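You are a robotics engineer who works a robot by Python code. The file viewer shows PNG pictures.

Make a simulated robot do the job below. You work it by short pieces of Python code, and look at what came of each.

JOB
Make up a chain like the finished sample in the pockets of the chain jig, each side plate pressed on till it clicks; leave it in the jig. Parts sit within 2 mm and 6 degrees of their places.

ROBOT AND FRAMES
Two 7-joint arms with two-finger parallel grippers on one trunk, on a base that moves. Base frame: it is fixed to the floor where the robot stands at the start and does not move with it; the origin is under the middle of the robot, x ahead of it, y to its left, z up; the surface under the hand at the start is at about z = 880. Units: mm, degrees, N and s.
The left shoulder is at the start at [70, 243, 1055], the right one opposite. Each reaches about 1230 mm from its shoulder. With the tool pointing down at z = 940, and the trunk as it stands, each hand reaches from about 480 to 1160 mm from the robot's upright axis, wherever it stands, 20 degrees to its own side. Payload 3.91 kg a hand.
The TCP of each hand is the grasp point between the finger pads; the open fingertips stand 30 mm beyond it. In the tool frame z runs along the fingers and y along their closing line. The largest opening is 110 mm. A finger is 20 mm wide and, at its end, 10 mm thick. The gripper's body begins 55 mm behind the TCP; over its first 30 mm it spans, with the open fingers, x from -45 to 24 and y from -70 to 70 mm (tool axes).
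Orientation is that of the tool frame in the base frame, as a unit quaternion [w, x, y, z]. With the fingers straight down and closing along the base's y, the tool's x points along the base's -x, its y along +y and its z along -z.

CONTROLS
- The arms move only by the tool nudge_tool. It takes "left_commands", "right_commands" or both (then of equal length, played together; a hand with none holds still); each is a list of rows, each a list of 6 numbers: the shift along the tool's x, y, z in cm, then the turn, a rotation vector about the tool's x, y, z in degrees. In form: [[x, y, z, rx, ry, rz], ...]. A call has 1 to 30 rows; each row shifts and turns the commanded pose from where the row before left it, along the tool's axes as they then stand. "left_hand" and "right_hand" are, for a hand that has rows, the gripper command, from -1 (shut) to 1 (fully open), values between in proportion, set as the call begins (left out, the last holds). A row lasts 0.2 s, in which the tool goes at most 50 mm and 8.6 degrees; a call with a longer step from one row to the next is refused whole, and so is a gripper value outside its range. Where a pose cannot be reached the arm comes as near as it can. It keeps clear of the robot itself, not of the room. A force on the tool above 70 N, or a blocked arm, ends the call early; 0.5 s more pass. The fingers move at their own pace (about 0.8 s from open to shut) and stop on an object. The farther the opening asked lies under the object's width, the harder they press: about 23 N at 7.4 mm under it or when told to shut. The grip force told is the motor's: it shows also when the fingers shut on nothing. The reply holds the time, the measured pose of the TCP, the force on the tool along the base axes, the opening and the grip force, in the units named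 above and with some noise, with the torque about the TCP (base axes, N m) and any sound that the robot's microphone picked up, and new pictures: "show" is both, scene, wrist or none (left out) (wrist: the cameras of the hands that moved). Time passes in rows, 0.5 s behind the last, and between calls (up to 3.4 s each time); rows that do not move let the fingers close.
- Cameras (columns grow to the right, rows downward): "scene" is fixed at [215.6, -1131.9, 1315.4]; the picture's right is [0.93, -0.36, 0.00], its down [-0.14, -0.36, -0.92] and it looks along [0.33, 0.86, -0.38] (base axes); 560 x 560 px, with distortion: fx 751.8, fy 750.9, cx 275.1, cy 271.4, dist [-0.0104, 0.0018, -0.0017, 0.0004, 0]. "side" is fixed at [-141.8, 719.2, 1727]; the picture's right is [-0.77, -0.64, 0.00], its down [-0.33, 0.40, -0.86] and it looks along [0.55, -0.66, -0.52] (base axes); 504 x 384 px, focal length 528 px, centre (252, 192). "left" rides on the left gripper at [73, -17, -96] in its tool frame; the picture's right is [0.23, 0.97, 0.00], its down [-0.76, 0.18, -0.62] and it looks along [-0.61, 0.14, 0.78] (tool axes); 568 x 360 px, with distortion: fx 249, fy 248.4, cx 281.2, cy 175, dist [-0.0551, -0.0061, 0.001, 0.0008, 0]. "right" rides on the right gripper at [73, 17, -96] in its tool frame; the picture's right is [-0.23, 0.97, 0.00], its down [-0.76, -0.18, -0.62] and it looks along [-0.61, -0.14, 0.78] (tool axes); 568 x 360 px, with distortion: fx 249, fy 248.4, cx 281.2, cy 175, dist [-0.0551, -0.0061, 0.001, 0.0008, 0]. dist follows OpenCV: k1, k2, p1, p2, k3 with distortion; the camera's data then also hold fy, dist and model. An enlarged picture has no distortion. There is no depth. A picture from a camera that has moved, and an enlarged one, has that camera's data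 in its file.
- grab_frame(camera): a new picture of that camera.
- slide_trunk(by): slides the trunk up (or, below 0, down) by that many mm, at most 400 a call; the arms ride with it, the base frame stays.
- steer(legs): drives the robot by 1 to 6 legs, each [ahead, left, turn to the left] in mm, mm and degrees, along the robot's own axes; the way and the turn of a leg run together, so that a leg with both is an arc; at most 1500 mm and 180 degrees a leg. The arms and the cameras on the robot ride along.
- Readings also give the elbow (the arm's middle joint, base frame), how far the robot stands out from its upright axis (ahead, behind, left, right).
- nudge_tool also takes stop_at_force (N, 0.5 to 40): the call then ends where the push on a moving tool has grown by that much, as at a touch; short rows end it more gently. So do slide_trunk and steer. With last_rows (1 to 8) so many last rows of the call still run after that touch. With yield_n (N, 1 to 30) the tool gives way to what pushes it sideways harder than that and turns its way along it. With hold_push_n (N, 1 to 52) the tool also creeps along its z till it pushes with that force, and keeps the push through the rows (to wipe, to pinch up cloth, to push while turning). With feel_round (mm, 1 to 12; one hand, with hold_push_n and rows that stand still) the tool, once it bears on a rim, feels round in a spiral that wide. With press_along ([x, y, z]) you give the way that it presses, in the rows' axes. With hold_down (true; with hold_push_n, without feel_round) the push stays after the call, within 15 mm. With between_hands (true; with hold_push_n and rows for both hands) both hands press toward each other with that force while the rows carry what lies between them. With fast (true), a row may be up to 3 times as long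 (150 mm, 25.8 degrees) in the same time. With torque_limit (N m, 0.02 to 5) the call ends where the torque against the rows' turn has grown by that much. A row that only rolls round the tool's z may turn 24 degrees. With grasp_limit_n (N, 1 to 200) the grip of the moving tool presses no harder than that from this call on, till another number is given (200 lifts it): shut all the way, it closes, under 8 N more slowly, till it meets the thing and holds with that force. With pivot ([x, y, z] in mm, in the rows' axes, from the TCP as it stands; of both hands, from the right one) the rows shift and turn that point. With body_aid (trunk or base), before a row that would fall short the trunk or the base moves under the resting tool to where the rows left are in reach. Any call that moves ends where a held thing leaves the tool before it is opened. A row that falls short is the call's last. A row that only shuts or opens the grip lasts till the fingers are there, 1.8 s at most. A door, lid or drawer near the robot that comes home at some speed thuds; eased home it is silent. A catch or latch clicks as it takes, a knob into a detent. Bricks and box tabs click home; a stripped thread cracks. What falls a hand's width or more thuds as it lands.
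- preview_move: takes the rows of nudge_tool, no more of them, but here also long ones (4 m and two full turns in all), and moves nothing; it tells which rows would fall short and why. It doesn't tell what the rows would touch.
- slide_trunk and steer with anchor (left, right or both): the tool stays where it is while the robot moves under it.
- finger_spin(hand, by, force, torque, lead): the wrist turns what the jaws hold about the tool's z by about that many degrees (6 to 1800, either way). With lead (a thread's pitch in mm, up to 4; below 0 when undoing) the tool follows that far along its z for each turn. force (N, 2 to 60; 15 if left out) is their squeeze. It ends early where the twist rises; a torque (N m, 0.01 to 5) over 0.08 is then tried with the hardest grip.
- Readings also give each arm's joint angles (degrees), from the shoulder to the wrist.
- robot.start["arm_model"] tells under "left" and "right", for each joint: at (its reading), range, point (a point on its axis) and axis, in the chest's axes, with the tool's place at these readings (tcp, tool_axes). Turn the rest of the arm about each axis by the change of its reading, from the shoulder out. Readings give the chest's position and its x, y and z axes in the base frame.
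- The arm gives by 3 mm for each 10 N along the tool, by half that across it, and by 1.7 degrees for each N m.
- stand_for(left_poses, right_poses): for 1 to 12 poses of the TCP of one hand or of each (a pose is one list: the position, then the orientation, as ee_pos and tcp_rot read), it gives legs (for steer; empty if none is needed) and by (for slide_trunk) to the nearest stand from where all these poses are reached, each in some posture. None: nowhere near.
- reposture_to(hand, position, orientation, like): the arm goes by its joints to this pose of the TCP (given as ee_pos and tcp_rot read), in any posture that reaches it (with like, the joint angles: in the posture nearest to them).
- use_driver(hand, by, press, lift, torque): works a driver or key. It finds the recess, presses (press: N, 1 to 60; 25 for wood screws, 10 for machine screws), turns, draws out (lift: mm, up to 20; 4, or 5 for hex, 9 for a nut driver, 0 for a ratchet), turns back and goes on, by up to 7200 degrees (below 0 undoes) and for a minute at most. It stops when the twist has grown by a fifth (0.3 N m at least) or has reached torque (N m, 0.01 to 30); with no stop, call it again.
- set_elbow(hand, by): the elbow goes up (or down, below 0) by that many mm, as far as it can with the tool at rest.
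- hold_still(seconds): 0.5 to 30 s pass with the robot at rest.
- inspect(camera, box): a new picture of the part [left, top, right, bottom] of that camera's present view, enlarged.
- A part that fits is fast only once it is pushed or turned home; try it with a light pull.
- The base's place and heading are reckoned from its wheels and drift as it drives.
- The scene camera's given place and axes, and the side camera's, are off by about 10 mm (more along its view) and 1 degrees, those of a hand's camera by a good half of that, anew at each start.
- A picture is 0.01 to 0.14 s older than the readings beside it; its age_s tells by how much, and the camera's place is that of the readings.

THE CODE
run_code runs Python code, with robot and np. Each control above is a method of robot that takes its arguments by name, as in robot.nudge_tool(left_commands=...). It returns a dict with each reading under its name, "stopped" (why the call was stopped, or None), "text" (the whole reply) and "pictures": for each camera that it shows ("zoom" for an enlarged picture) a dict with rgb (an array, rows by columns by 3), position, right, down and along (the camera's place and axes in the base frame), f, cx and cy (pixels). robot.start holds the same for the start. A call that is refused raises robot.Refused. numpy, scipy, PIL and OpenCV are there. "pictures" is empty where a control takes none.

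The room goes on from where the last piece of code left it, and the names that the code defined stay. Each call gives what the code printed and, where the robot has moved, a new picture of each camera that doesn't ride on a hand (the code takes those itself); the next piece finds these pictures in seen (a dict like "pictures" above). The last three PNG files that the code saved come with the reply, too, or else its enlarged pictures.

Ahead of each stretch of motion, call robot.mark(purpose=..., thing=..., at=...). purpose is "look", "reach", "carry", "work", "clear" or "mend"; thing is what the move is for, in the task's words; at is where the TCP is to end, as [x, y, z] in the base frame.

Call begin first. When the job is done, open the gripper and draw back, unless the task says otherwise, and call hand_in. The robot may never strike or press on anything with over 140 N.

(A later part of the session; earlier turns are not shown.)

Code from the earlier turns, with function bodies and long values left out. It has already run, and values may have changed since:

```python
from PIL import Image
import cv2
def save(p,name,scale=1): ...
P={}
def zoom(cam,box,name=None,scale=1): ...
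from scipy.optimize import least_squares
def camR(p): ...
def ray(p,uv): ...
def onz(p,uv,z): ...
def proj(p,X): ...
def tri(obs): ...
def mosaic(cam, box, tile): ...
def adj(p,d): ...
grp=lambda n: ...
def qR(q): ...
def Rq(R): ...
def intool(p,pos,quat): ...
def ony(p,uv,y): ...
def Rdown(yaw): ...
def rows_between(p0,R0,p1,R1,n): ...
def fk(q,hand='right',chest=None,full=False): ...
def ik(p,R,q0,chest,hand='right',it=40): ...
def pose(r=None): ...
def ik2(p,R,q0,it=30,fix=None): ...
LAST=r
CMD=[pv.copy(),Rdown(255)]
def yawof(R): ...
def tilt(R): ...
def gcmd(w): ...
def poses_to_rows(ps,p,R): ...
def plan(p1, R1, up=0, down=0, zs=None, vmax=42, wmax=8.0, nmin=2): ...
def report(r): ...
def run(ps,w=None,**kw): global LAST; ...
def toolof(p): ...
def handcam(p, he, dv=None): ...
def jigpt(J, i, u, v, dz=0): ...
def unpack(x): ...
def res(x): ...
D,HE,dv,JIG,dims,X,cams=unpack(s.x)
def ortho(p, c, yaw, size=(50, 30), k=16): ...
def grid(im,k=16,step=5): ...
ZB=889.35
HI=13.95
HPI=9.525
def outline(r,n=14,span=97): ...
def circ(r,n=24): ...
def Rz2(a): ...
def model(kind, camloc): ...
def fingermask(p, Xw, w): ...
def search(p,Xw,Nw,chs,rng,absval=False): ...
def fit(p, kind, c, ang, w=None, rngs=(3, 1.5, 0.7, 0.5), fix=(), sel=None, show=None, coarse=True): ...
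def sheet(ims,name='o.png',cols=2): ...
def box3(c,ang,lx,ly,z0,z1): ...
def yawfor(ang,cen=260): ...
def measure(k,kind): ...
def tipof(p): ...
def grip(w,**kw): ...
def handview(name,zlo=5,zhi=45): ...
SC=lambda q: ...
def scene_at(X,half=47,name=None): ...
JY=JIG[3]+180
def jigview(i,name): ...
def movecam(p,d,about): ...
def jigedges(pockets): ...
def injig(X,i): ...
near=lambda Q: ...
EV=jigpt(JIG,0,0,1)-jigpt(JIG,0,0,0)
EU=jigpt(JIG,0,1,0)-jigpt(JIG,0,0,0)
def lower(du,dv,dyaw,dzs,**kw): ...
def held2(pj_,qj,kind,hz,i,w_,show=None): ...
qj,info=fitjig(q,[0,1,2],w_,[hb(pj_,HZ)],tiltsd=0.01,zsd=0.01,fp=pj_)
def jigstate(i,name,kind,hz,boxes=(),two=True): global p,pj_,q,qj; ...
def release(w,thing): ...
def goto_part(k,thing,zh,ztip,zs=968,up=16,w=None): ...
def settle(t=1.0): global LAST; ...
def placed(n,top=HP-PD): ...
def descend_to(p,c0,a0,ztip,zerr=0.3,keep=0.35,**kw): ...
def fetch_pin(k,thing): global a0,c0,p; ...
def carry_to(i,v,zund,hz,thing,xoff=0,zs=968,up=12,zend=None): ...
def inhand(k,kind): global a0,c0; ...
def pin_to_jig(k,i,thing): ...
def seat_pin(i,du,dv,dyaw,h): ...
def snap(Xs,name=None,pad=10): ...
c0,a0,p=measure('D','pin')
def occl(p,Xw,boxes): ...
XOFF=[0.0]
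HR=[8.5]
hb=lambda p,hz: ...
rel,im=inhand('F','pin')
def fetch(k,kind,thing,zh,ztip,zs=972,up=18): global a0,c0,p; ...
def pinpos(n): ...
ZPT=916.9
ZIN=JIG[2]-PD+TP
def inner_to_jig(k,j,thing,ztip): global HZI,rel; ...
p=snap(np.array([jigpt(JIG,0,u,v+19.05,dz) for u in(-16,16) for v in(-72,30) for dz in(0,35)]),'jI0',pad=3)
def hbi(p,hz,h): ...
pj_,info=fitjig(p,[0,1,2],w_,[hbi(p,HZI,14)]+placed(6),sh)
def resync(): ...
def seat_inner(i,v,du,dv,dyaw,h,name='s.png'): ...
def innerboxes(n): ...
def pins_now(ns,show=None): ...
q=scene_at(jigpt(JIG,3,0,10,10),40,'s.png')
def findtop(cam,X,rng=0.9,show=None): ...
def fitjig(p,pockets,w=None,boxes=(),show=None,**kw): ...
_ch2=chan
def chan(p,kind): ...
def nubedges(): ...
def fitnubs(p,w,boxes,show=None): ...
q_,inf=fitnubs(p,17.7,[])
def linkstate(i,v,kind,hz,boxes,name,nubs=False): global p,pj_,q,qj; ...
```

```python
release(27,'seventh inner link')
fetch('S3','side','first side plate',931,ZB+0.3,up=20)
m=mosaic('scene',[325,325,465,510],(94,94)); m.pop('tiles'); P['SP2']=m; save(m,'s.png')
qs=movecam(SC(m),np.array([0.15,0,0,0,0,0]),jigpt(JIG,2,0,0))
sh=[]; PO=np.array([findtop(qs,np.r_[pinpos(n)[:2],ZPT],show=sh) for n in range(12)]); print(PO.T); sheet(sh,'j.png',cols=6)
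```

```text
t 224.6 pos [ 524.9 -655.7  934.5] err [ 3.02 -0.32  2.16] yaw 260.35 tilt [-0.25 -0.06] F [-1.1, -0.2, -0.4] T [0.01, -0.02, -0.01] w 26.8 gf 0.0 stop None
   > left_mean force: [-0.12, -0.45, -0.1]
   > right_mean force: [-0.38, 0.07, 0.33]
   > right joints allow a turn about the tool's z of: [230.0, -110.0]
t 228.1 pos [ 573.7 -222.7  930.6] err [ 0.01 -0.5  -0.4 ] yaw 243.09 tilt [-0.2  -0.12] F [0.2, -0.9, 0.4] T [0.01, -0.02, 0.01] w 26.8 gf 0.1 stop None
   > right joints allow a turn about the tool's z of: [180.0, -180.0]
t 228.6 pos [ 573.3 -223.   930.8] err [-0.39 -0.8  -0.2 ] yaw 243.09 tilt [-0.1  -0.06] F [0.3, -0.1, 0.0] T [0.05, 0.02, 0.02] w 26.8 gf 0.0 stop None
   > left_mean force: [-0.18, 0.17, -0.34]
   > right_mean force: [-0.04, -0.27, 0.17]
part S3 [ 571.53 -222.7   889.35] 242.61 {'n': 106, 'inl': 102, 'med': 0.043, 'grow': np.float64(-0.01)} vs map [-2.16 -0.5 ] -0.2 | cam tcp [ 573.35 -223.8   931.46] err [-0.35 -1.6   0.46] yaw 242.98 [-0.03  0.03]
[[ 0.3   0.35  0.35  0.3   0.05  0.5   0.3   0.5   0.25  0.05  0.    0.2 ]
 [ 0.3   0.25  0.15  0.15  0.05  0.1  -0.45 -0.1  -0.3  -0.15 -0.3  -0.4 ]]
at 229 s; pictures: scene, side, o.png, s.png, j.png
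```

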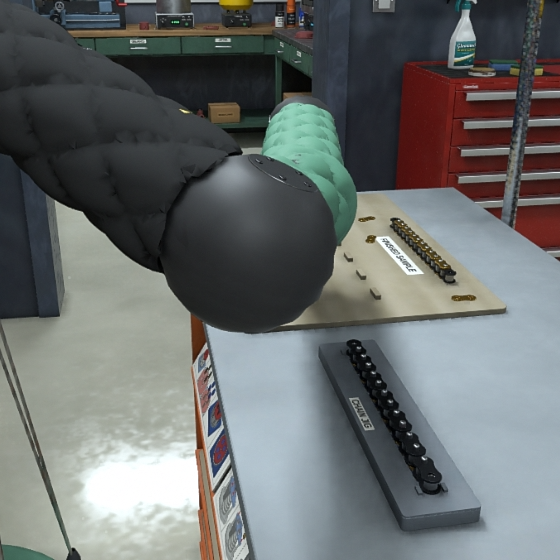

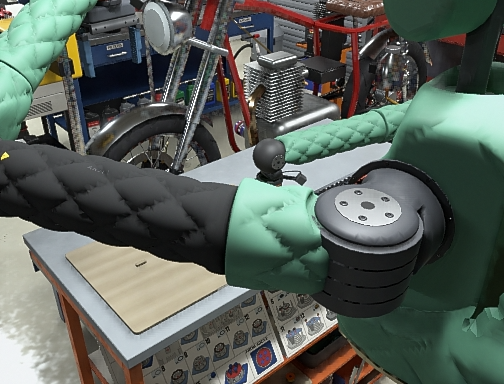

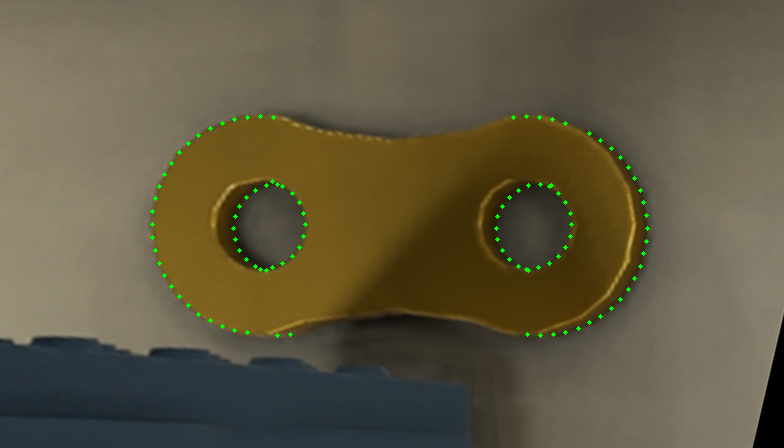

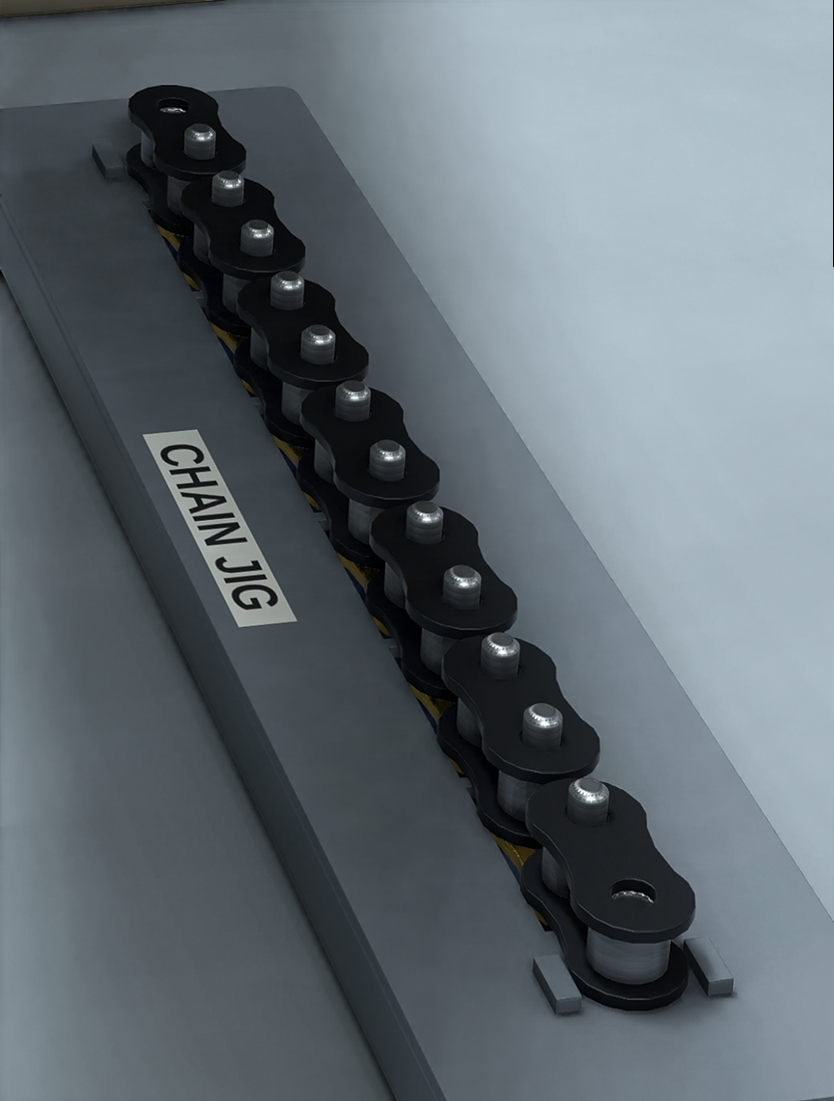

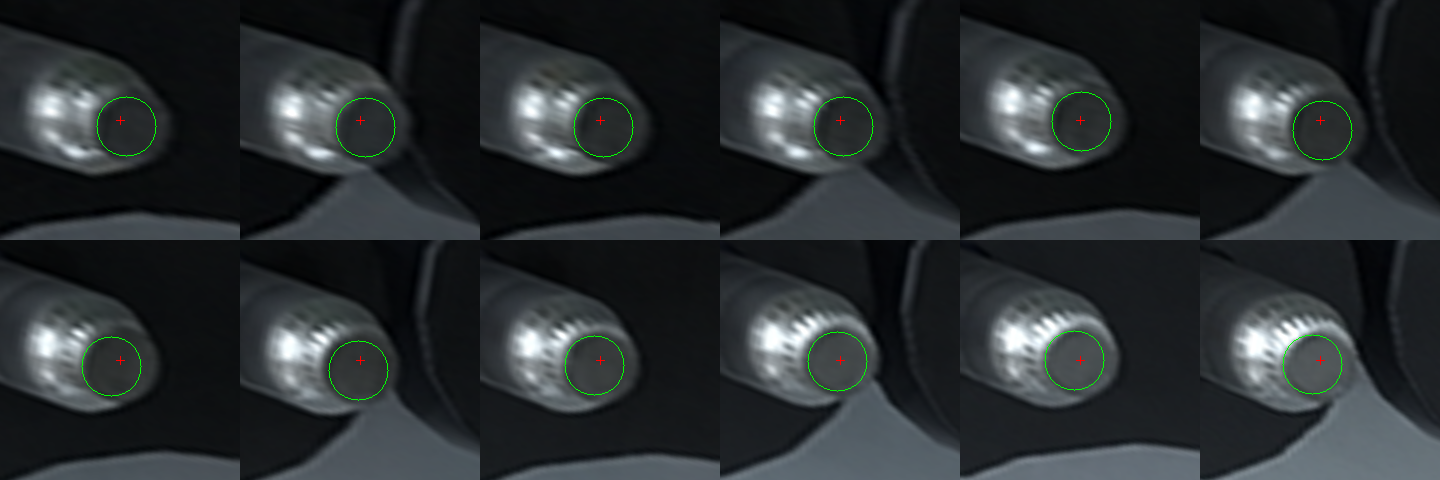

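```python
def down_plate(ztip):
    err=tipof(p)[:2]-CMD[0][:2]; d=c0[:2]-0.45*err-CMD[0][:2]; dy=(a0-yawof(p['tR'])+180)%360-180
    z0=CMD[0][2]; z1=ztip+30
    ps=[(np.r_[CMD[0][:2]+d*f,z1+h],Rdown(yawof(CMD[1])+dy*f)) for f,h in((0.8,(z0-z1)*0.7),(1,(z0-z1)*0.35),(1,1.8),(1,0.7),(1,0),(1,0),(1,0),(1,0))]
    r=run(ps); return r
r=down_plate(ZB-0.6)
print(r.get('right_mean force'))
c1,a1,p1=measure('S3','side'); print('rel in tool',p1['tR'].T@(c1-p1['tp']))
save(p1,'h.png',1.3)
```

```text
t 230.2 pos [ 572.4 -223.8  919.5] err [ 0.7  -1.81  0.75] yaw 243.09 tilt [-0.1  -0.06] F [-0.7, -0.1, 0.5] T [-0.04, 0.0, -0.03] w 26.2 gf 0.0 stop None
   > left_mean force: [0.21, 0.33, 0.05]
   > right_mean force: [-0.43, -0.39, 0.85]
   > right joints allow a turn about the tool's z of: [180.0, -180.0]
[-0.43, -0.39, 0.85]
part S3 [ 572.23 -222.78  889.35] 242.67 {'n': 106, 'inl': 102, 'med': 0.025, 'grow': np.float64(0.0)} vs map [-1.46 -0.58] -0.1 | cam tcp [ 572.48 -223.21  919.42] err [ 0.78 -1.22  0.67] yaw 243.08 [0.06 0.01]
rel in tool [-0.25  0.44 30.07]
at 230 s; pictures: scene, side, o.png, h.png
```

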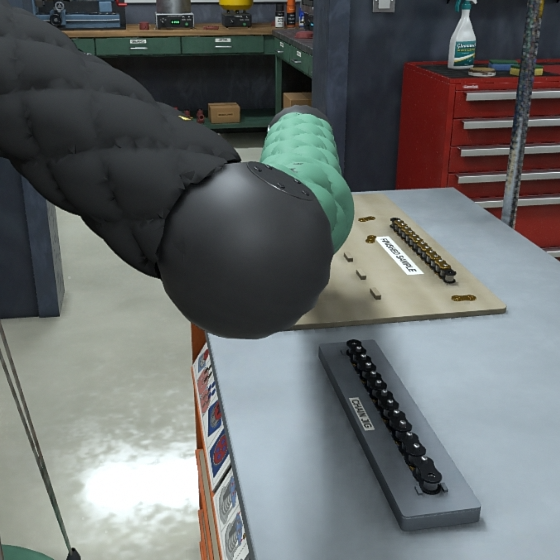

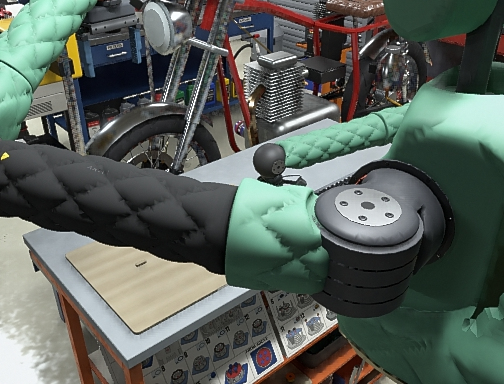

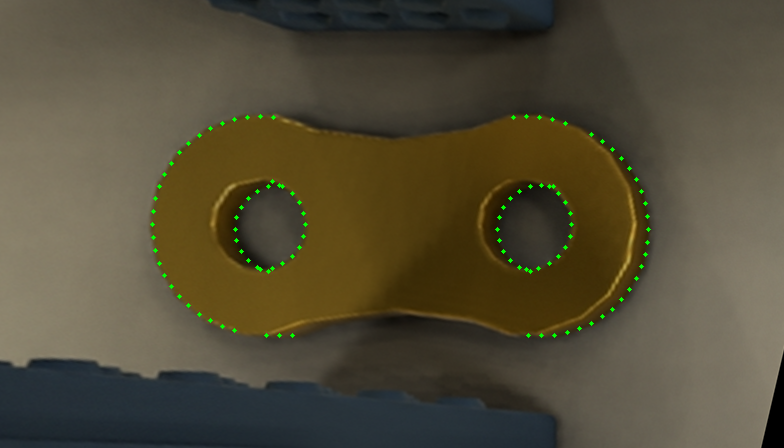

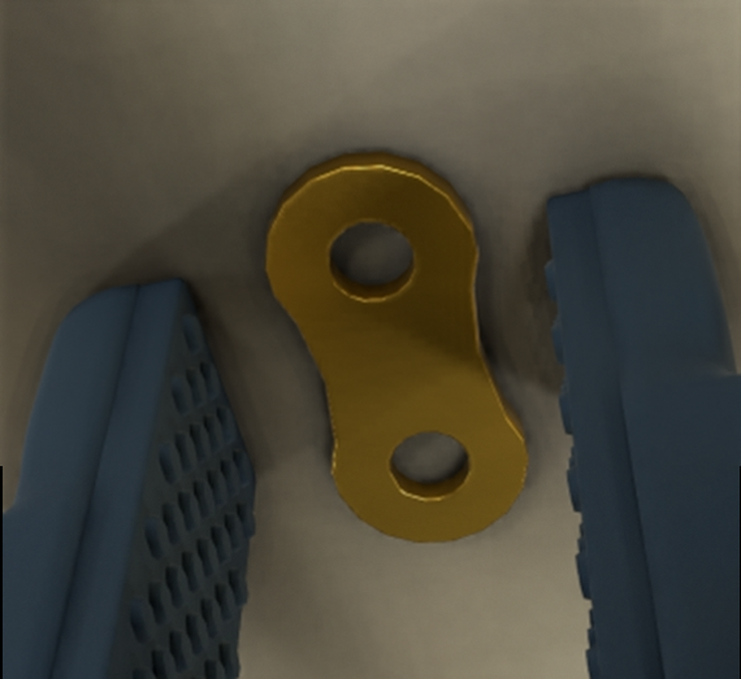

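```python
HR[0]=8.5
ZSP=ZIN+HI   # underside of a seated side plate
def plate_to_jig(k,i,thing):
    global rel,HZS
    grip(0)
    assert 12<LAST['right_gripper_width']<17
    rel,im=inhand(k,'side'); Image.fromarray(im).save('h.png'); XOFF[0]=rel[0]; HZS=30.1
    carry_to(i,0.1,ZPT+10,HZS,thing,xoff=float(np.clip(rel[0],-2.5,2.5)),zs=966,zend=ZSP)
    lower(0,0,0,[2.3,4.6,6.4,7.3,7.7,7.75]); settle(0.5)
plate_to_jig('S3',0,'first side plate onto pins 1 and 2')
p=snap(np.array([jigpt(JIG,0,u,vv,dz) for u in(-16,16) for vv in(-72,30) for dz in(10,25)]),'jS0',pad=3); save(p,'j.png',1.3)
q=scene_at(jigpt(JIG,0,0,0,18),25,'s.png')
```

```text
t 230.8 pos [ 572.6 -224.2  919.5] err [ 0.9  -2.21  0.75] yaw 242.42 tilt [-0.1  -0.06] F [-0.7, 0.6, 1.0] T [0.01, 0.0, 0.0] w 15.6 gf 22.9 stop None
   > left_mean force: [0.1, 0.09, 0.06]
   > right_mean force: [-0.33, -0.2, 1.34]
   > right joints allow a turn about the tool's z of: [180.0, -180.0]
in hand [-0.72  0.19 30.33] {'n': 50, 'inl': 48, 'med': 0.055, 'grow': np.float64(0.04)}
t 233.3 pos [ 560.6 -452.   958.1] err [ 1.19 -2.23  1.1 ] yaw 260.35 tilt [0.18 0.15] F [0.1, 0.4, -1.0] T [0.01, -0.01, 0.01] w 15.6 gf 23.2 stop None
   > right joints allow a turn about the tool's z of: [210.0, -130.0]
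t 234.6 pos [ 559.9 -452.4  948.6] err [ 0.49 -2.63 -0.65] yaw 260.35 tilt [0.25 0.06] F [1.5, 0.3, -0.3] T [0.02, 0.0, -0.01] w 15.6 gf 23.6 stop None
   > right joints allow a turn about the tool's z of: [210.0, -130.0]
t 235.1 pos [ 560.4 -451.6  948.4] err [ 0.99 -1.83 -0.85] yaw 260.35 tilt [0.25 0.06] F [0.7, -0.1, -0.3] T [0.0, -0.03, -0.03] w 15.6 gf 23.0 stop None
   > left_mean force: [-0.15, -0.3, 0.39]
   > right_mean force: [0.03, 0.28, -0.49]
at 235 s; pictures: scene, side, h.png, j.png, s.png
```

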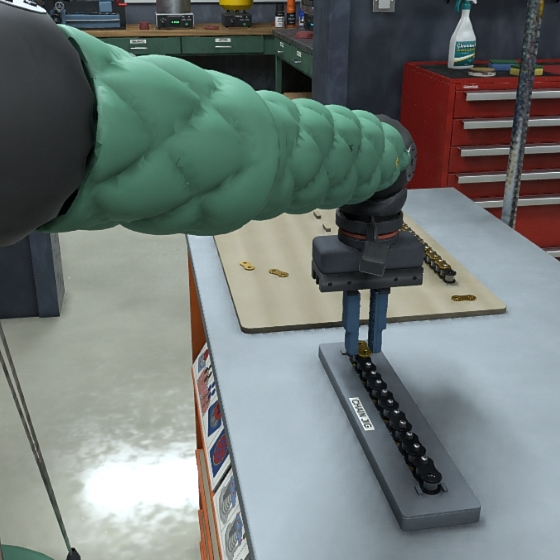

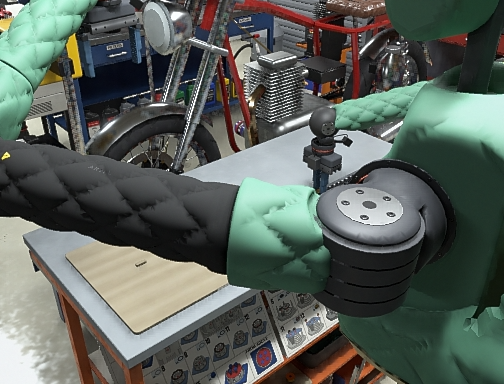

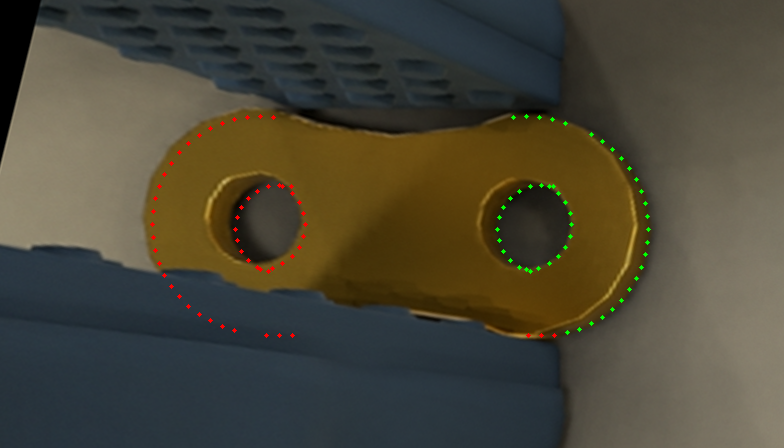

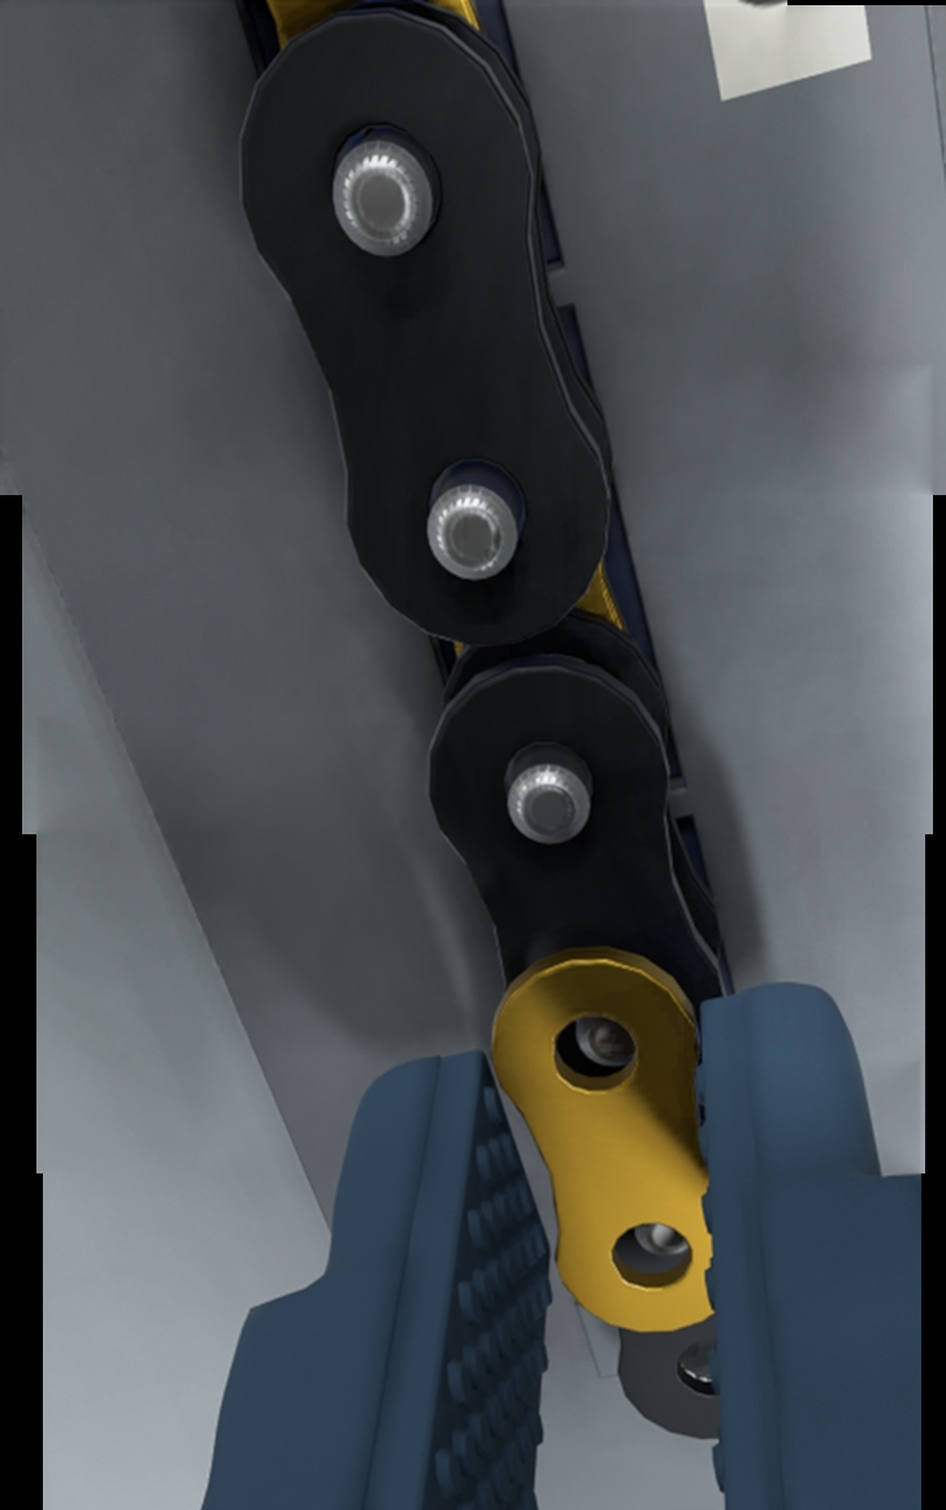

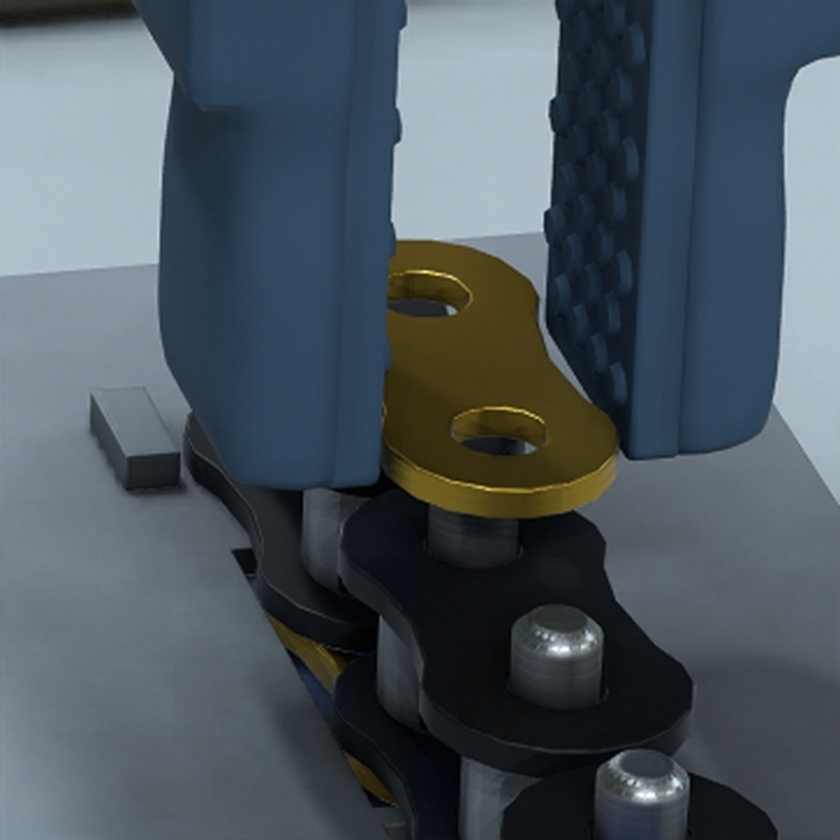

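```python
def pinworld(n): return np.r_[(pinpos(n)+PO[n][0]*EU+PO[n][1]*EV)[:2],ZPT]
def pinfit(cam,X,show=None):
    X=X.copy(); chan(cam,'bright'); th=np.linspace(0,2*np.pi,48,endpoint=False); n=np.c_[np.cos(th),np.sin(th),0*th]
    dc=cam['position']-X; dc=dc/np.linalg.norm(dc); n=n[(n@dc)<0.08]
    for rg in(2.0,1.0,0.4):
        Xs=X+2.97*n-[0,0,1.45]; off,st_=search(cam,Xs,n,['bright']*len(n),rg); ok=st_>0.5; wt=ok*1.0; A=np.c_[n[:,:2],np.ones(len(n))]
        for _ in range(8):
            d=np.linalg.solve(A.T@(A*wt[:,None])+np.diag([1e-3,1e-3,10]),A.T@(wt*off)); e=off-A@d; wt=ok/(1+(e/(0.15 if rg<1.5 else 0.4))**2)
        X[:2]+=d[:2]
    if show is not None:
        im=ortho(cam,X,JIG[3],(12,12),20); cv2.circle(im,(120,120),30,(0,255,0),1); show.append(im)
    return X,int((ok&(np.abs(e)<0.15)).sum())
def fitpins(p,ns,show=None):
    q=movecam(p,np.array([0.3,0.8,-0.2,0,0,0]),tipof(p)); chan(q,'bright'); Xm=np.array([pinworld(n) for n in ns]); obs=[pinfit(q,X,show) for X in Xm]
    dirs=[(o[0]-q['position'])@camR(q) for o in obs]; ab=tipof(q)
    def f(d):
        qq=movecam(q,np.r_[d[:3],0,0,d[3]],ab); r=[]
        for dr,X in zip(dirs,Xm):
            v=camR(qq)@dr; Y=qq['position']+v*(X[2]-qq['position'][2])/v[2]; r+=list((Y-X)[:2]/0.15)
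        return np.r_[r,d[2]/0.5,d[3]/0.15]
    s_=least_squares(f,np.zeros(4)); return movecam(q,np.r_[s_.x[:3],0,0,s_.x[3]],ab),dict(d=s_.x.round(2).tolist(),res=(s_.fun[:-2]*0.15).round(2).tolist(),inl=[o[1] for o in obs])
def platestate(i,name,snapnew=True):
    global p,pj_,qj
    if snapnew: p=snap(np.array([jigpt(JIG,i,u,vv,dz) for u in(-16,16) for vv in(-72,30) for dz in(0,25)]),name,pad=3)
    w_=LAST['right_gripper_width']; shp=[]; ns=[n for n in(2*i+2,2*i+3,2*i+4) if n<12]
    if ns: pj_,info=fitpins(p,ns,shp); sheet(shp,'j.png',cols=3)
    else: pj_,info=fitnubs(p,w_,[hbi(p,HZS,2.5),(jigpt(JIG,5,0,-19.05),JIG[3],19.2,9.5,ZIN,ZIN+HI)],shp); sheet(shp,'j.png')
    t=injig(tipof(pj_),i); print(info,'\n tip in jig',t,'minus cmd',t-injig(CMD[0]-[0,0,30],i),'dyaw %.2f'%(yawof(pj_['tR'])-JY),tilt(pj_['tR']))
    X=jigpt(JIG,i,0,0,20); qj=movecam(scene_at(X),np.array([0.15,0,0,0,0,0]),X); sh=[]; c1=pj_['tp']+pj_['tR']@[XOFF[0],0,HZS]; res_=[]
    for sg,n in((1,2*i+1),(-1,2*i)):
        Ys=[]
        for cam in(pj_,qj):
            cam['injig']=True; chan(cam,'gold')
            c2,a2,inf=fit(dict(cam,tp=pj_['tp'],tR=pj_['tR']),'side',c1,yawof(pj_['tR']),w=w_,fix=('ang',),sel=lambda Q:Q[:,0]*sg>0,coarse=False,rngs=(2,1,0.5) if cam is pj_ else (3,1.2,0.5),show=sh)
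            Ys.append(c2+Rz2(a2)@[sg*HPI,0,1.15]); 
        Y,e=tri([(cam,proj(cam,y)[0]) for cam,y in zip((pj_,qj),Ys)])
        rel_=lambda y:(injig(y,i)-injig(pinworld(n),i)-[0,0,1.15])
        print('  near' if sg>0 else '  far ','hole - pin top: hand',rel_(Ys[0]),'scene',rel_(Ys[1]),'both',rel_(Y),e); res_.append(rel_(Y))
    sheet(sh); return np.array(res_)
o=platestate(0,'jS0',False)
```

```text
{'d': [0.88, 0.05, -0.1, -0.01], 'res': [-0.02, 0.01, 0.03, 0.03, -0.01, -0.05], 'inl': [27, 29, 29]} 
 tip in jig [ 1.44 -1.62 20.57] minus cmd [ 2.34 -0.56 -0.94] dyaw 0.22 [0.28 0.19]
  near hole - pin top: hand [ 0.94 -1.36  1.31] scene [ 1.17 -0.09  1.31] both [ 0.68 -1.84  2.27] [0.1, 0.1]
  far  hole - pin top: hand [ 1.29 -0.86  1.31] scene [1.63 0.98 1.31] both [ 0.89 -1.81  2.79] [0.2, 0.2]
at 235 s; pictures: j.png, o.png
```

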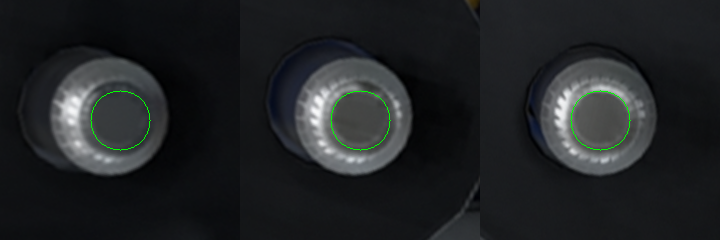

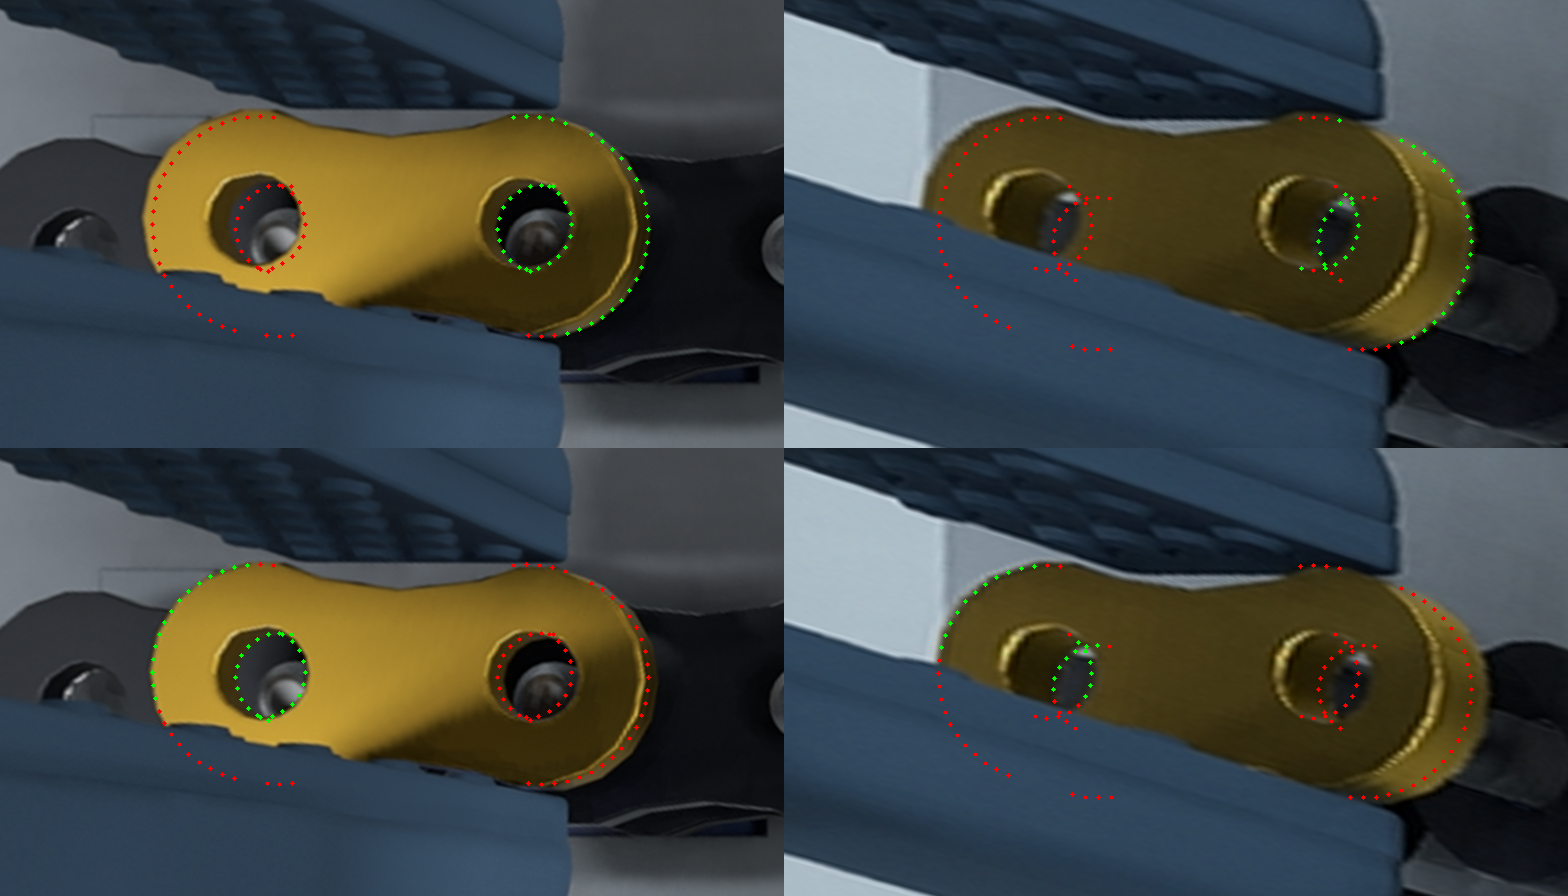

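```python
lower(-0.6,1.35,-0.1,[0.4,0.9,1.2]); settle(0.5)
o=platestate(0,'jS0b')
```

```text
t 235.8 pos [ 560.4 -448.8  948.6] err [ 1.35 -0.47  0.55] yaw 260.35 tilt [0.25 0.06] F [-0.5, -0.2, 0.4] T [0.03, 0.0, 0.01] w 15.6 gf 22.8 stop None
   > right joints allow a turn about the tool's z of: [210.0, -130.0]
t 236.3 pos [ 560.3 -448.8  948.7] err [ 1.25 -0.47  0.65] yaw 260.35 tilt [0.25 0.06] F [-0.5, 0.2, 0.4] T [-0.01, 0.01, 0.0] w 15.6 gf 23.1 stop None
   > left_mean force: [-0.32, -0.15, 0.01]
   > right_mean force: [0.23, 0.6, -0.42]
{'d': [0.04, -0.97, -0.45, 0.01], 'res': [0.03, 0.12, 0.02, 0.02, -0.05, -0.14], 'inl': [28, 29, 28]} 
 tip in jig [ 0.96 -0.18 20.42] minus cmd [ 2.46 -0.47  0.1 ] dyaw 0.17 [0.48 0.2 ]
  near hole - pin top: hand [0.49 0.1  1.16] scene [0.44 0.55 1.16] both [ 0.34 -0.02  1.45] [0.1, 0.1]
  far  hole - pin top: hand [0.82 0.63 1.16] scene [0.82 1.44 1.16] both [0.58 0.28 1.74] [0.2, 0.2]
at 236 s; pictures: scene, side, j.png, o.png
```

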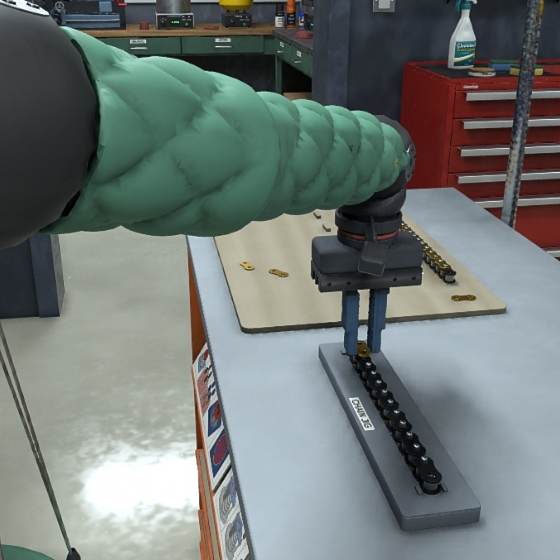

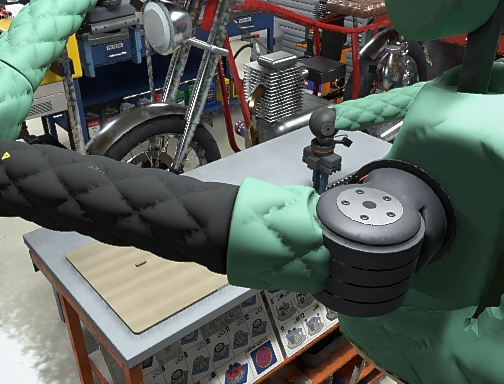

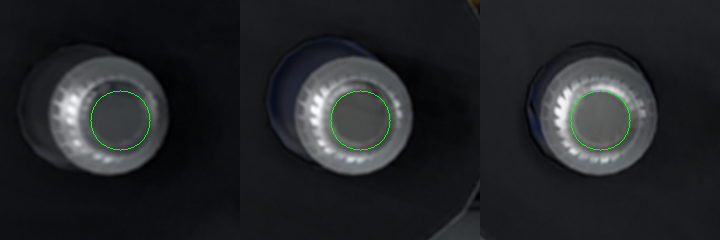

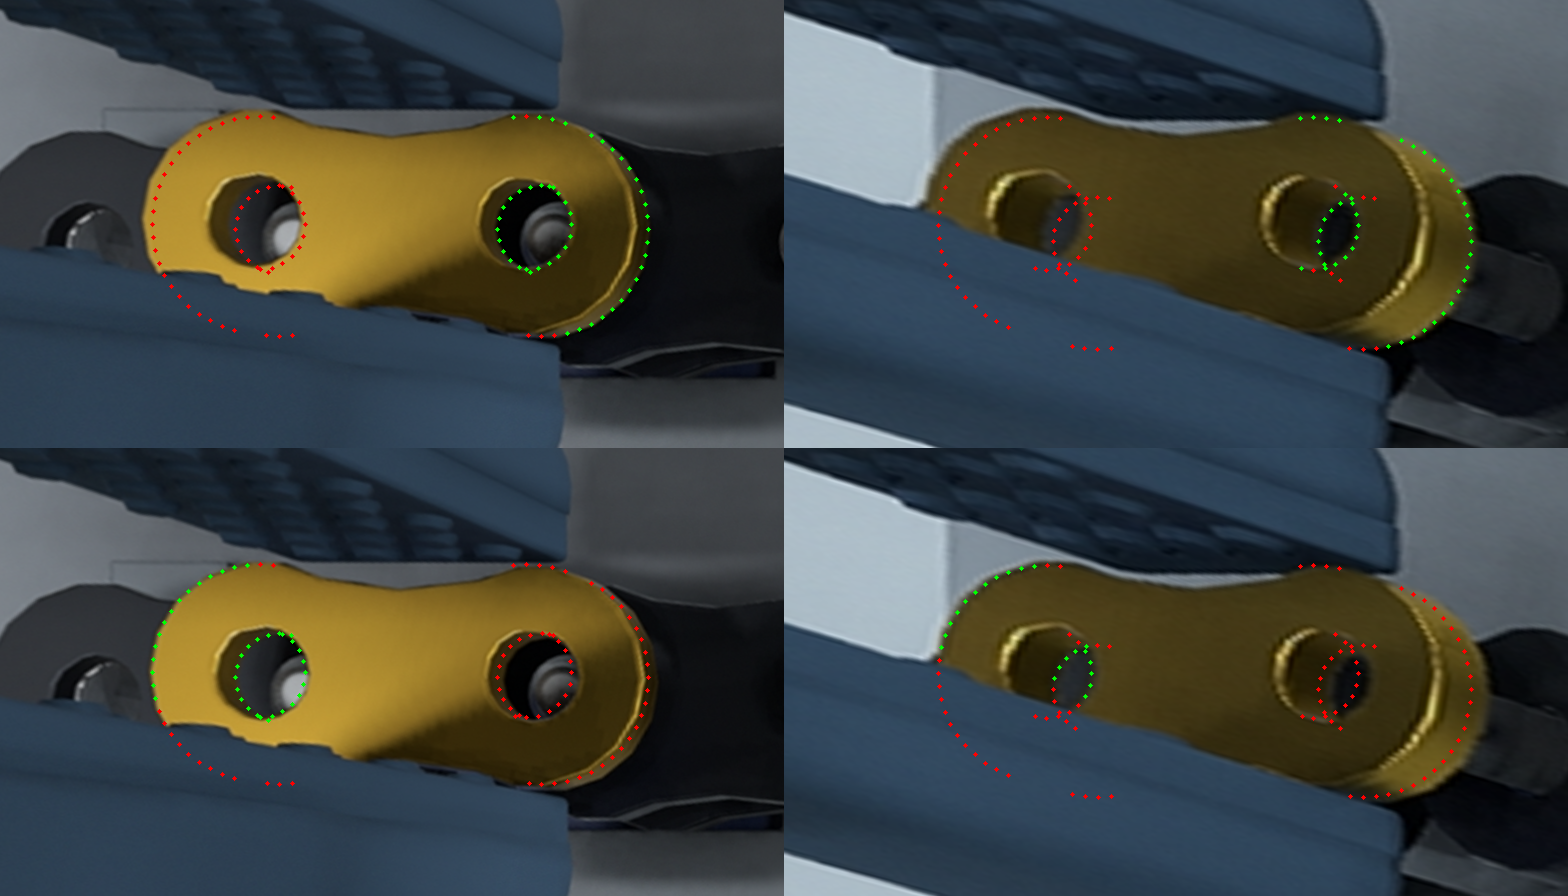

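```python
robot.mark(purpose='work',thing='press the first side plate onto its pins',at=list(CMD[0]-[0,0,6.3]))
r=lower(-0.4,-0.1,0.3,[0.4,1.4,2.8,4.4,6.0,7.4,8.3,8.3,8.3])
o=platestate(0,'jS0c'); scene_at(jigpt(JIG,0,0,0,15),25,'s.png');
```

```text
t 238.3 pos [ 559.4 -449.7  942.6] err [ 0.76 -1.34  2.85] yaw 260.35 tilt [0.41 0.05] F [1.0, -1.2, 6.8] T [-0.02, -0.04, 0.0] w 15.6 gf 23.7 stop None
   > left_mean force: [0.06, 0.35, -0.04]
   > right_mean force: [0.25, -1.14, 7.12]
   > right joints allow a turn about the tool's z of: [210.0, -130.0]
{'d': [0.57, 0.22, -0.27, -0.0], 'res': [-0.0, 0.06, 0.03, 0.03, -0.03, -0.1], 'inl': [27, 28, 29]} 
 tip in jig [ 0.07 -0.08 14.41] minus cmd [ 1.97 -0.27  2.4 ] dyaw 0.22 [0.47 0.09]
  near hole - pin top: hand [-0.38  0.17 -4.85] scene [-0.07  1.24 -4.85] both [-0.56 -0.27 -4.  ] [0.0, 0.0]
  far  hole - pin top: hand [ 0.01  0.98 -4.85] scene [ 0.06  2.39 -4.85] both [-0.39  0.31 -3.76] [0.2, 0.2]
at 238 s; pictures: scene, side, j.png, o.png, s.png
```

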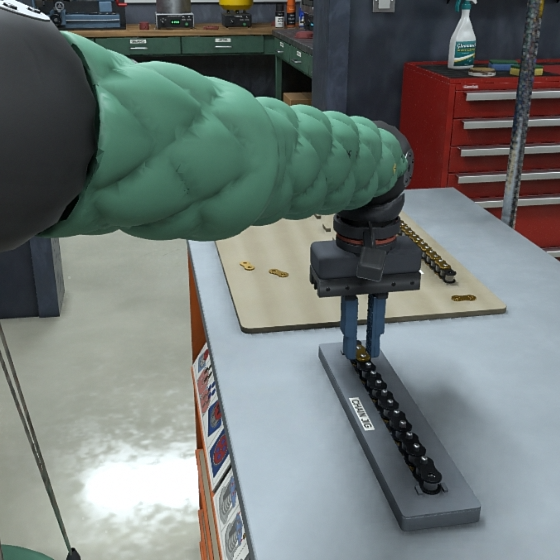

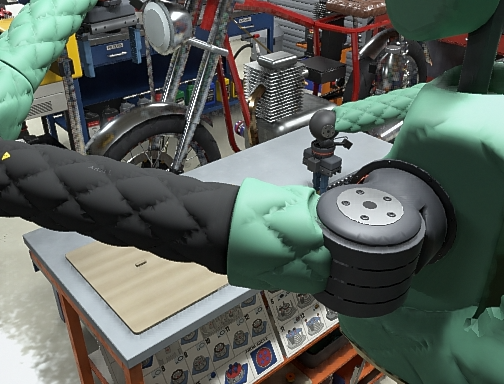

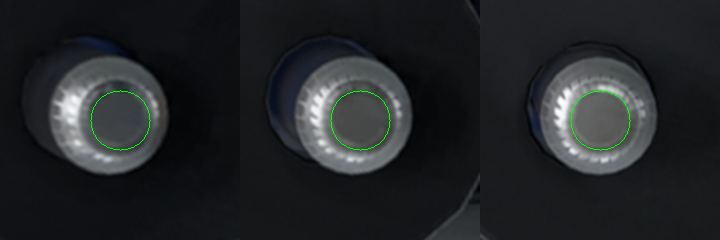

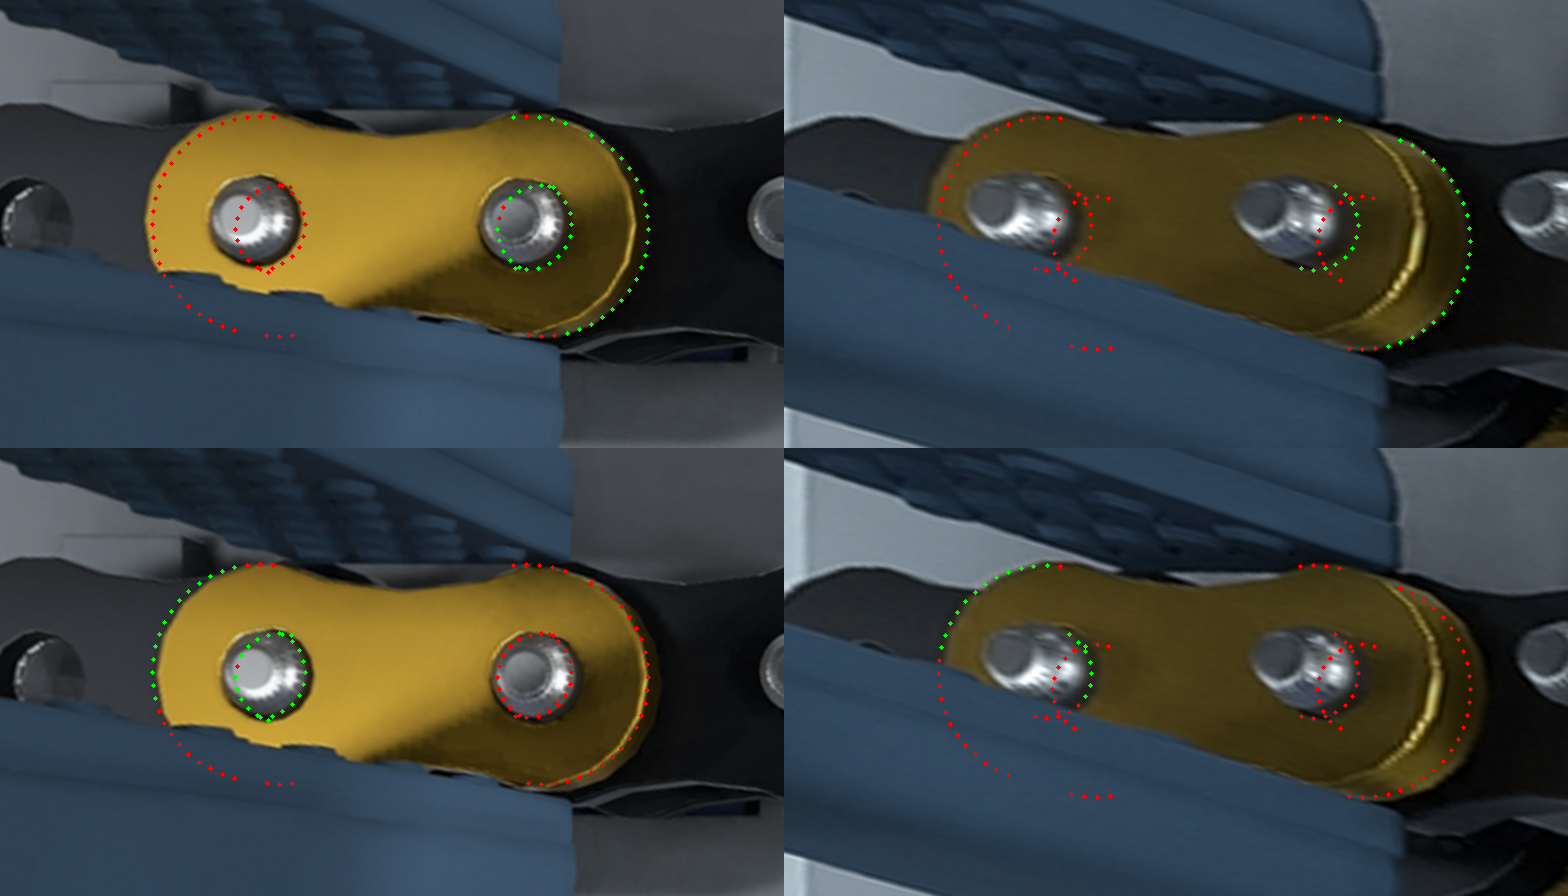

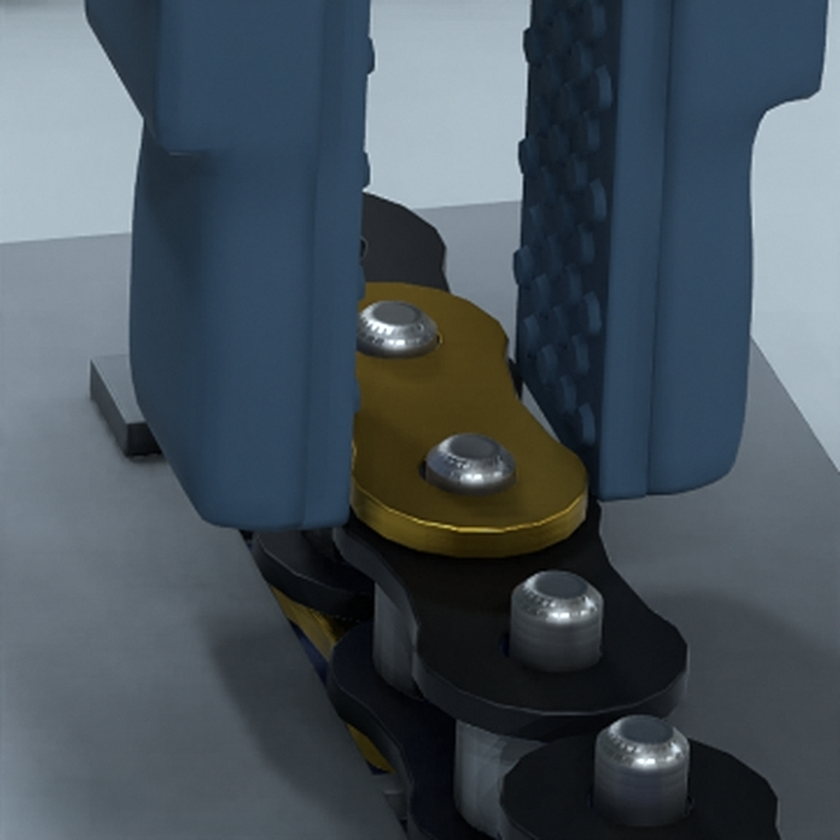

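```python
r=lower(0.2,0,0,[1.5,3,4.5,6,6,6,6])
scene_at(jigpt(JIG,0,0,0,15),25,'s.png');
```

```text
t 239.7 pos [ 559.7 -449.8  942.5] err [ 0.86 -1.4   8.75] yaw 260.18 tilt [-0.06  0.25] F [-4.5, 0.9, 24.4] T [0.0, 0.05, 0.0] w 15.6 gf 23.2 stop None
   > left_mean force: [0.21, 0.13, -0.12]
   > right_mean force: [-3.48, -0.42, 23.43]
   > right joints allow a turn about the tool's z of: [210.0, -130.0]
at 240 s; pictures: scene, side, s.png
```

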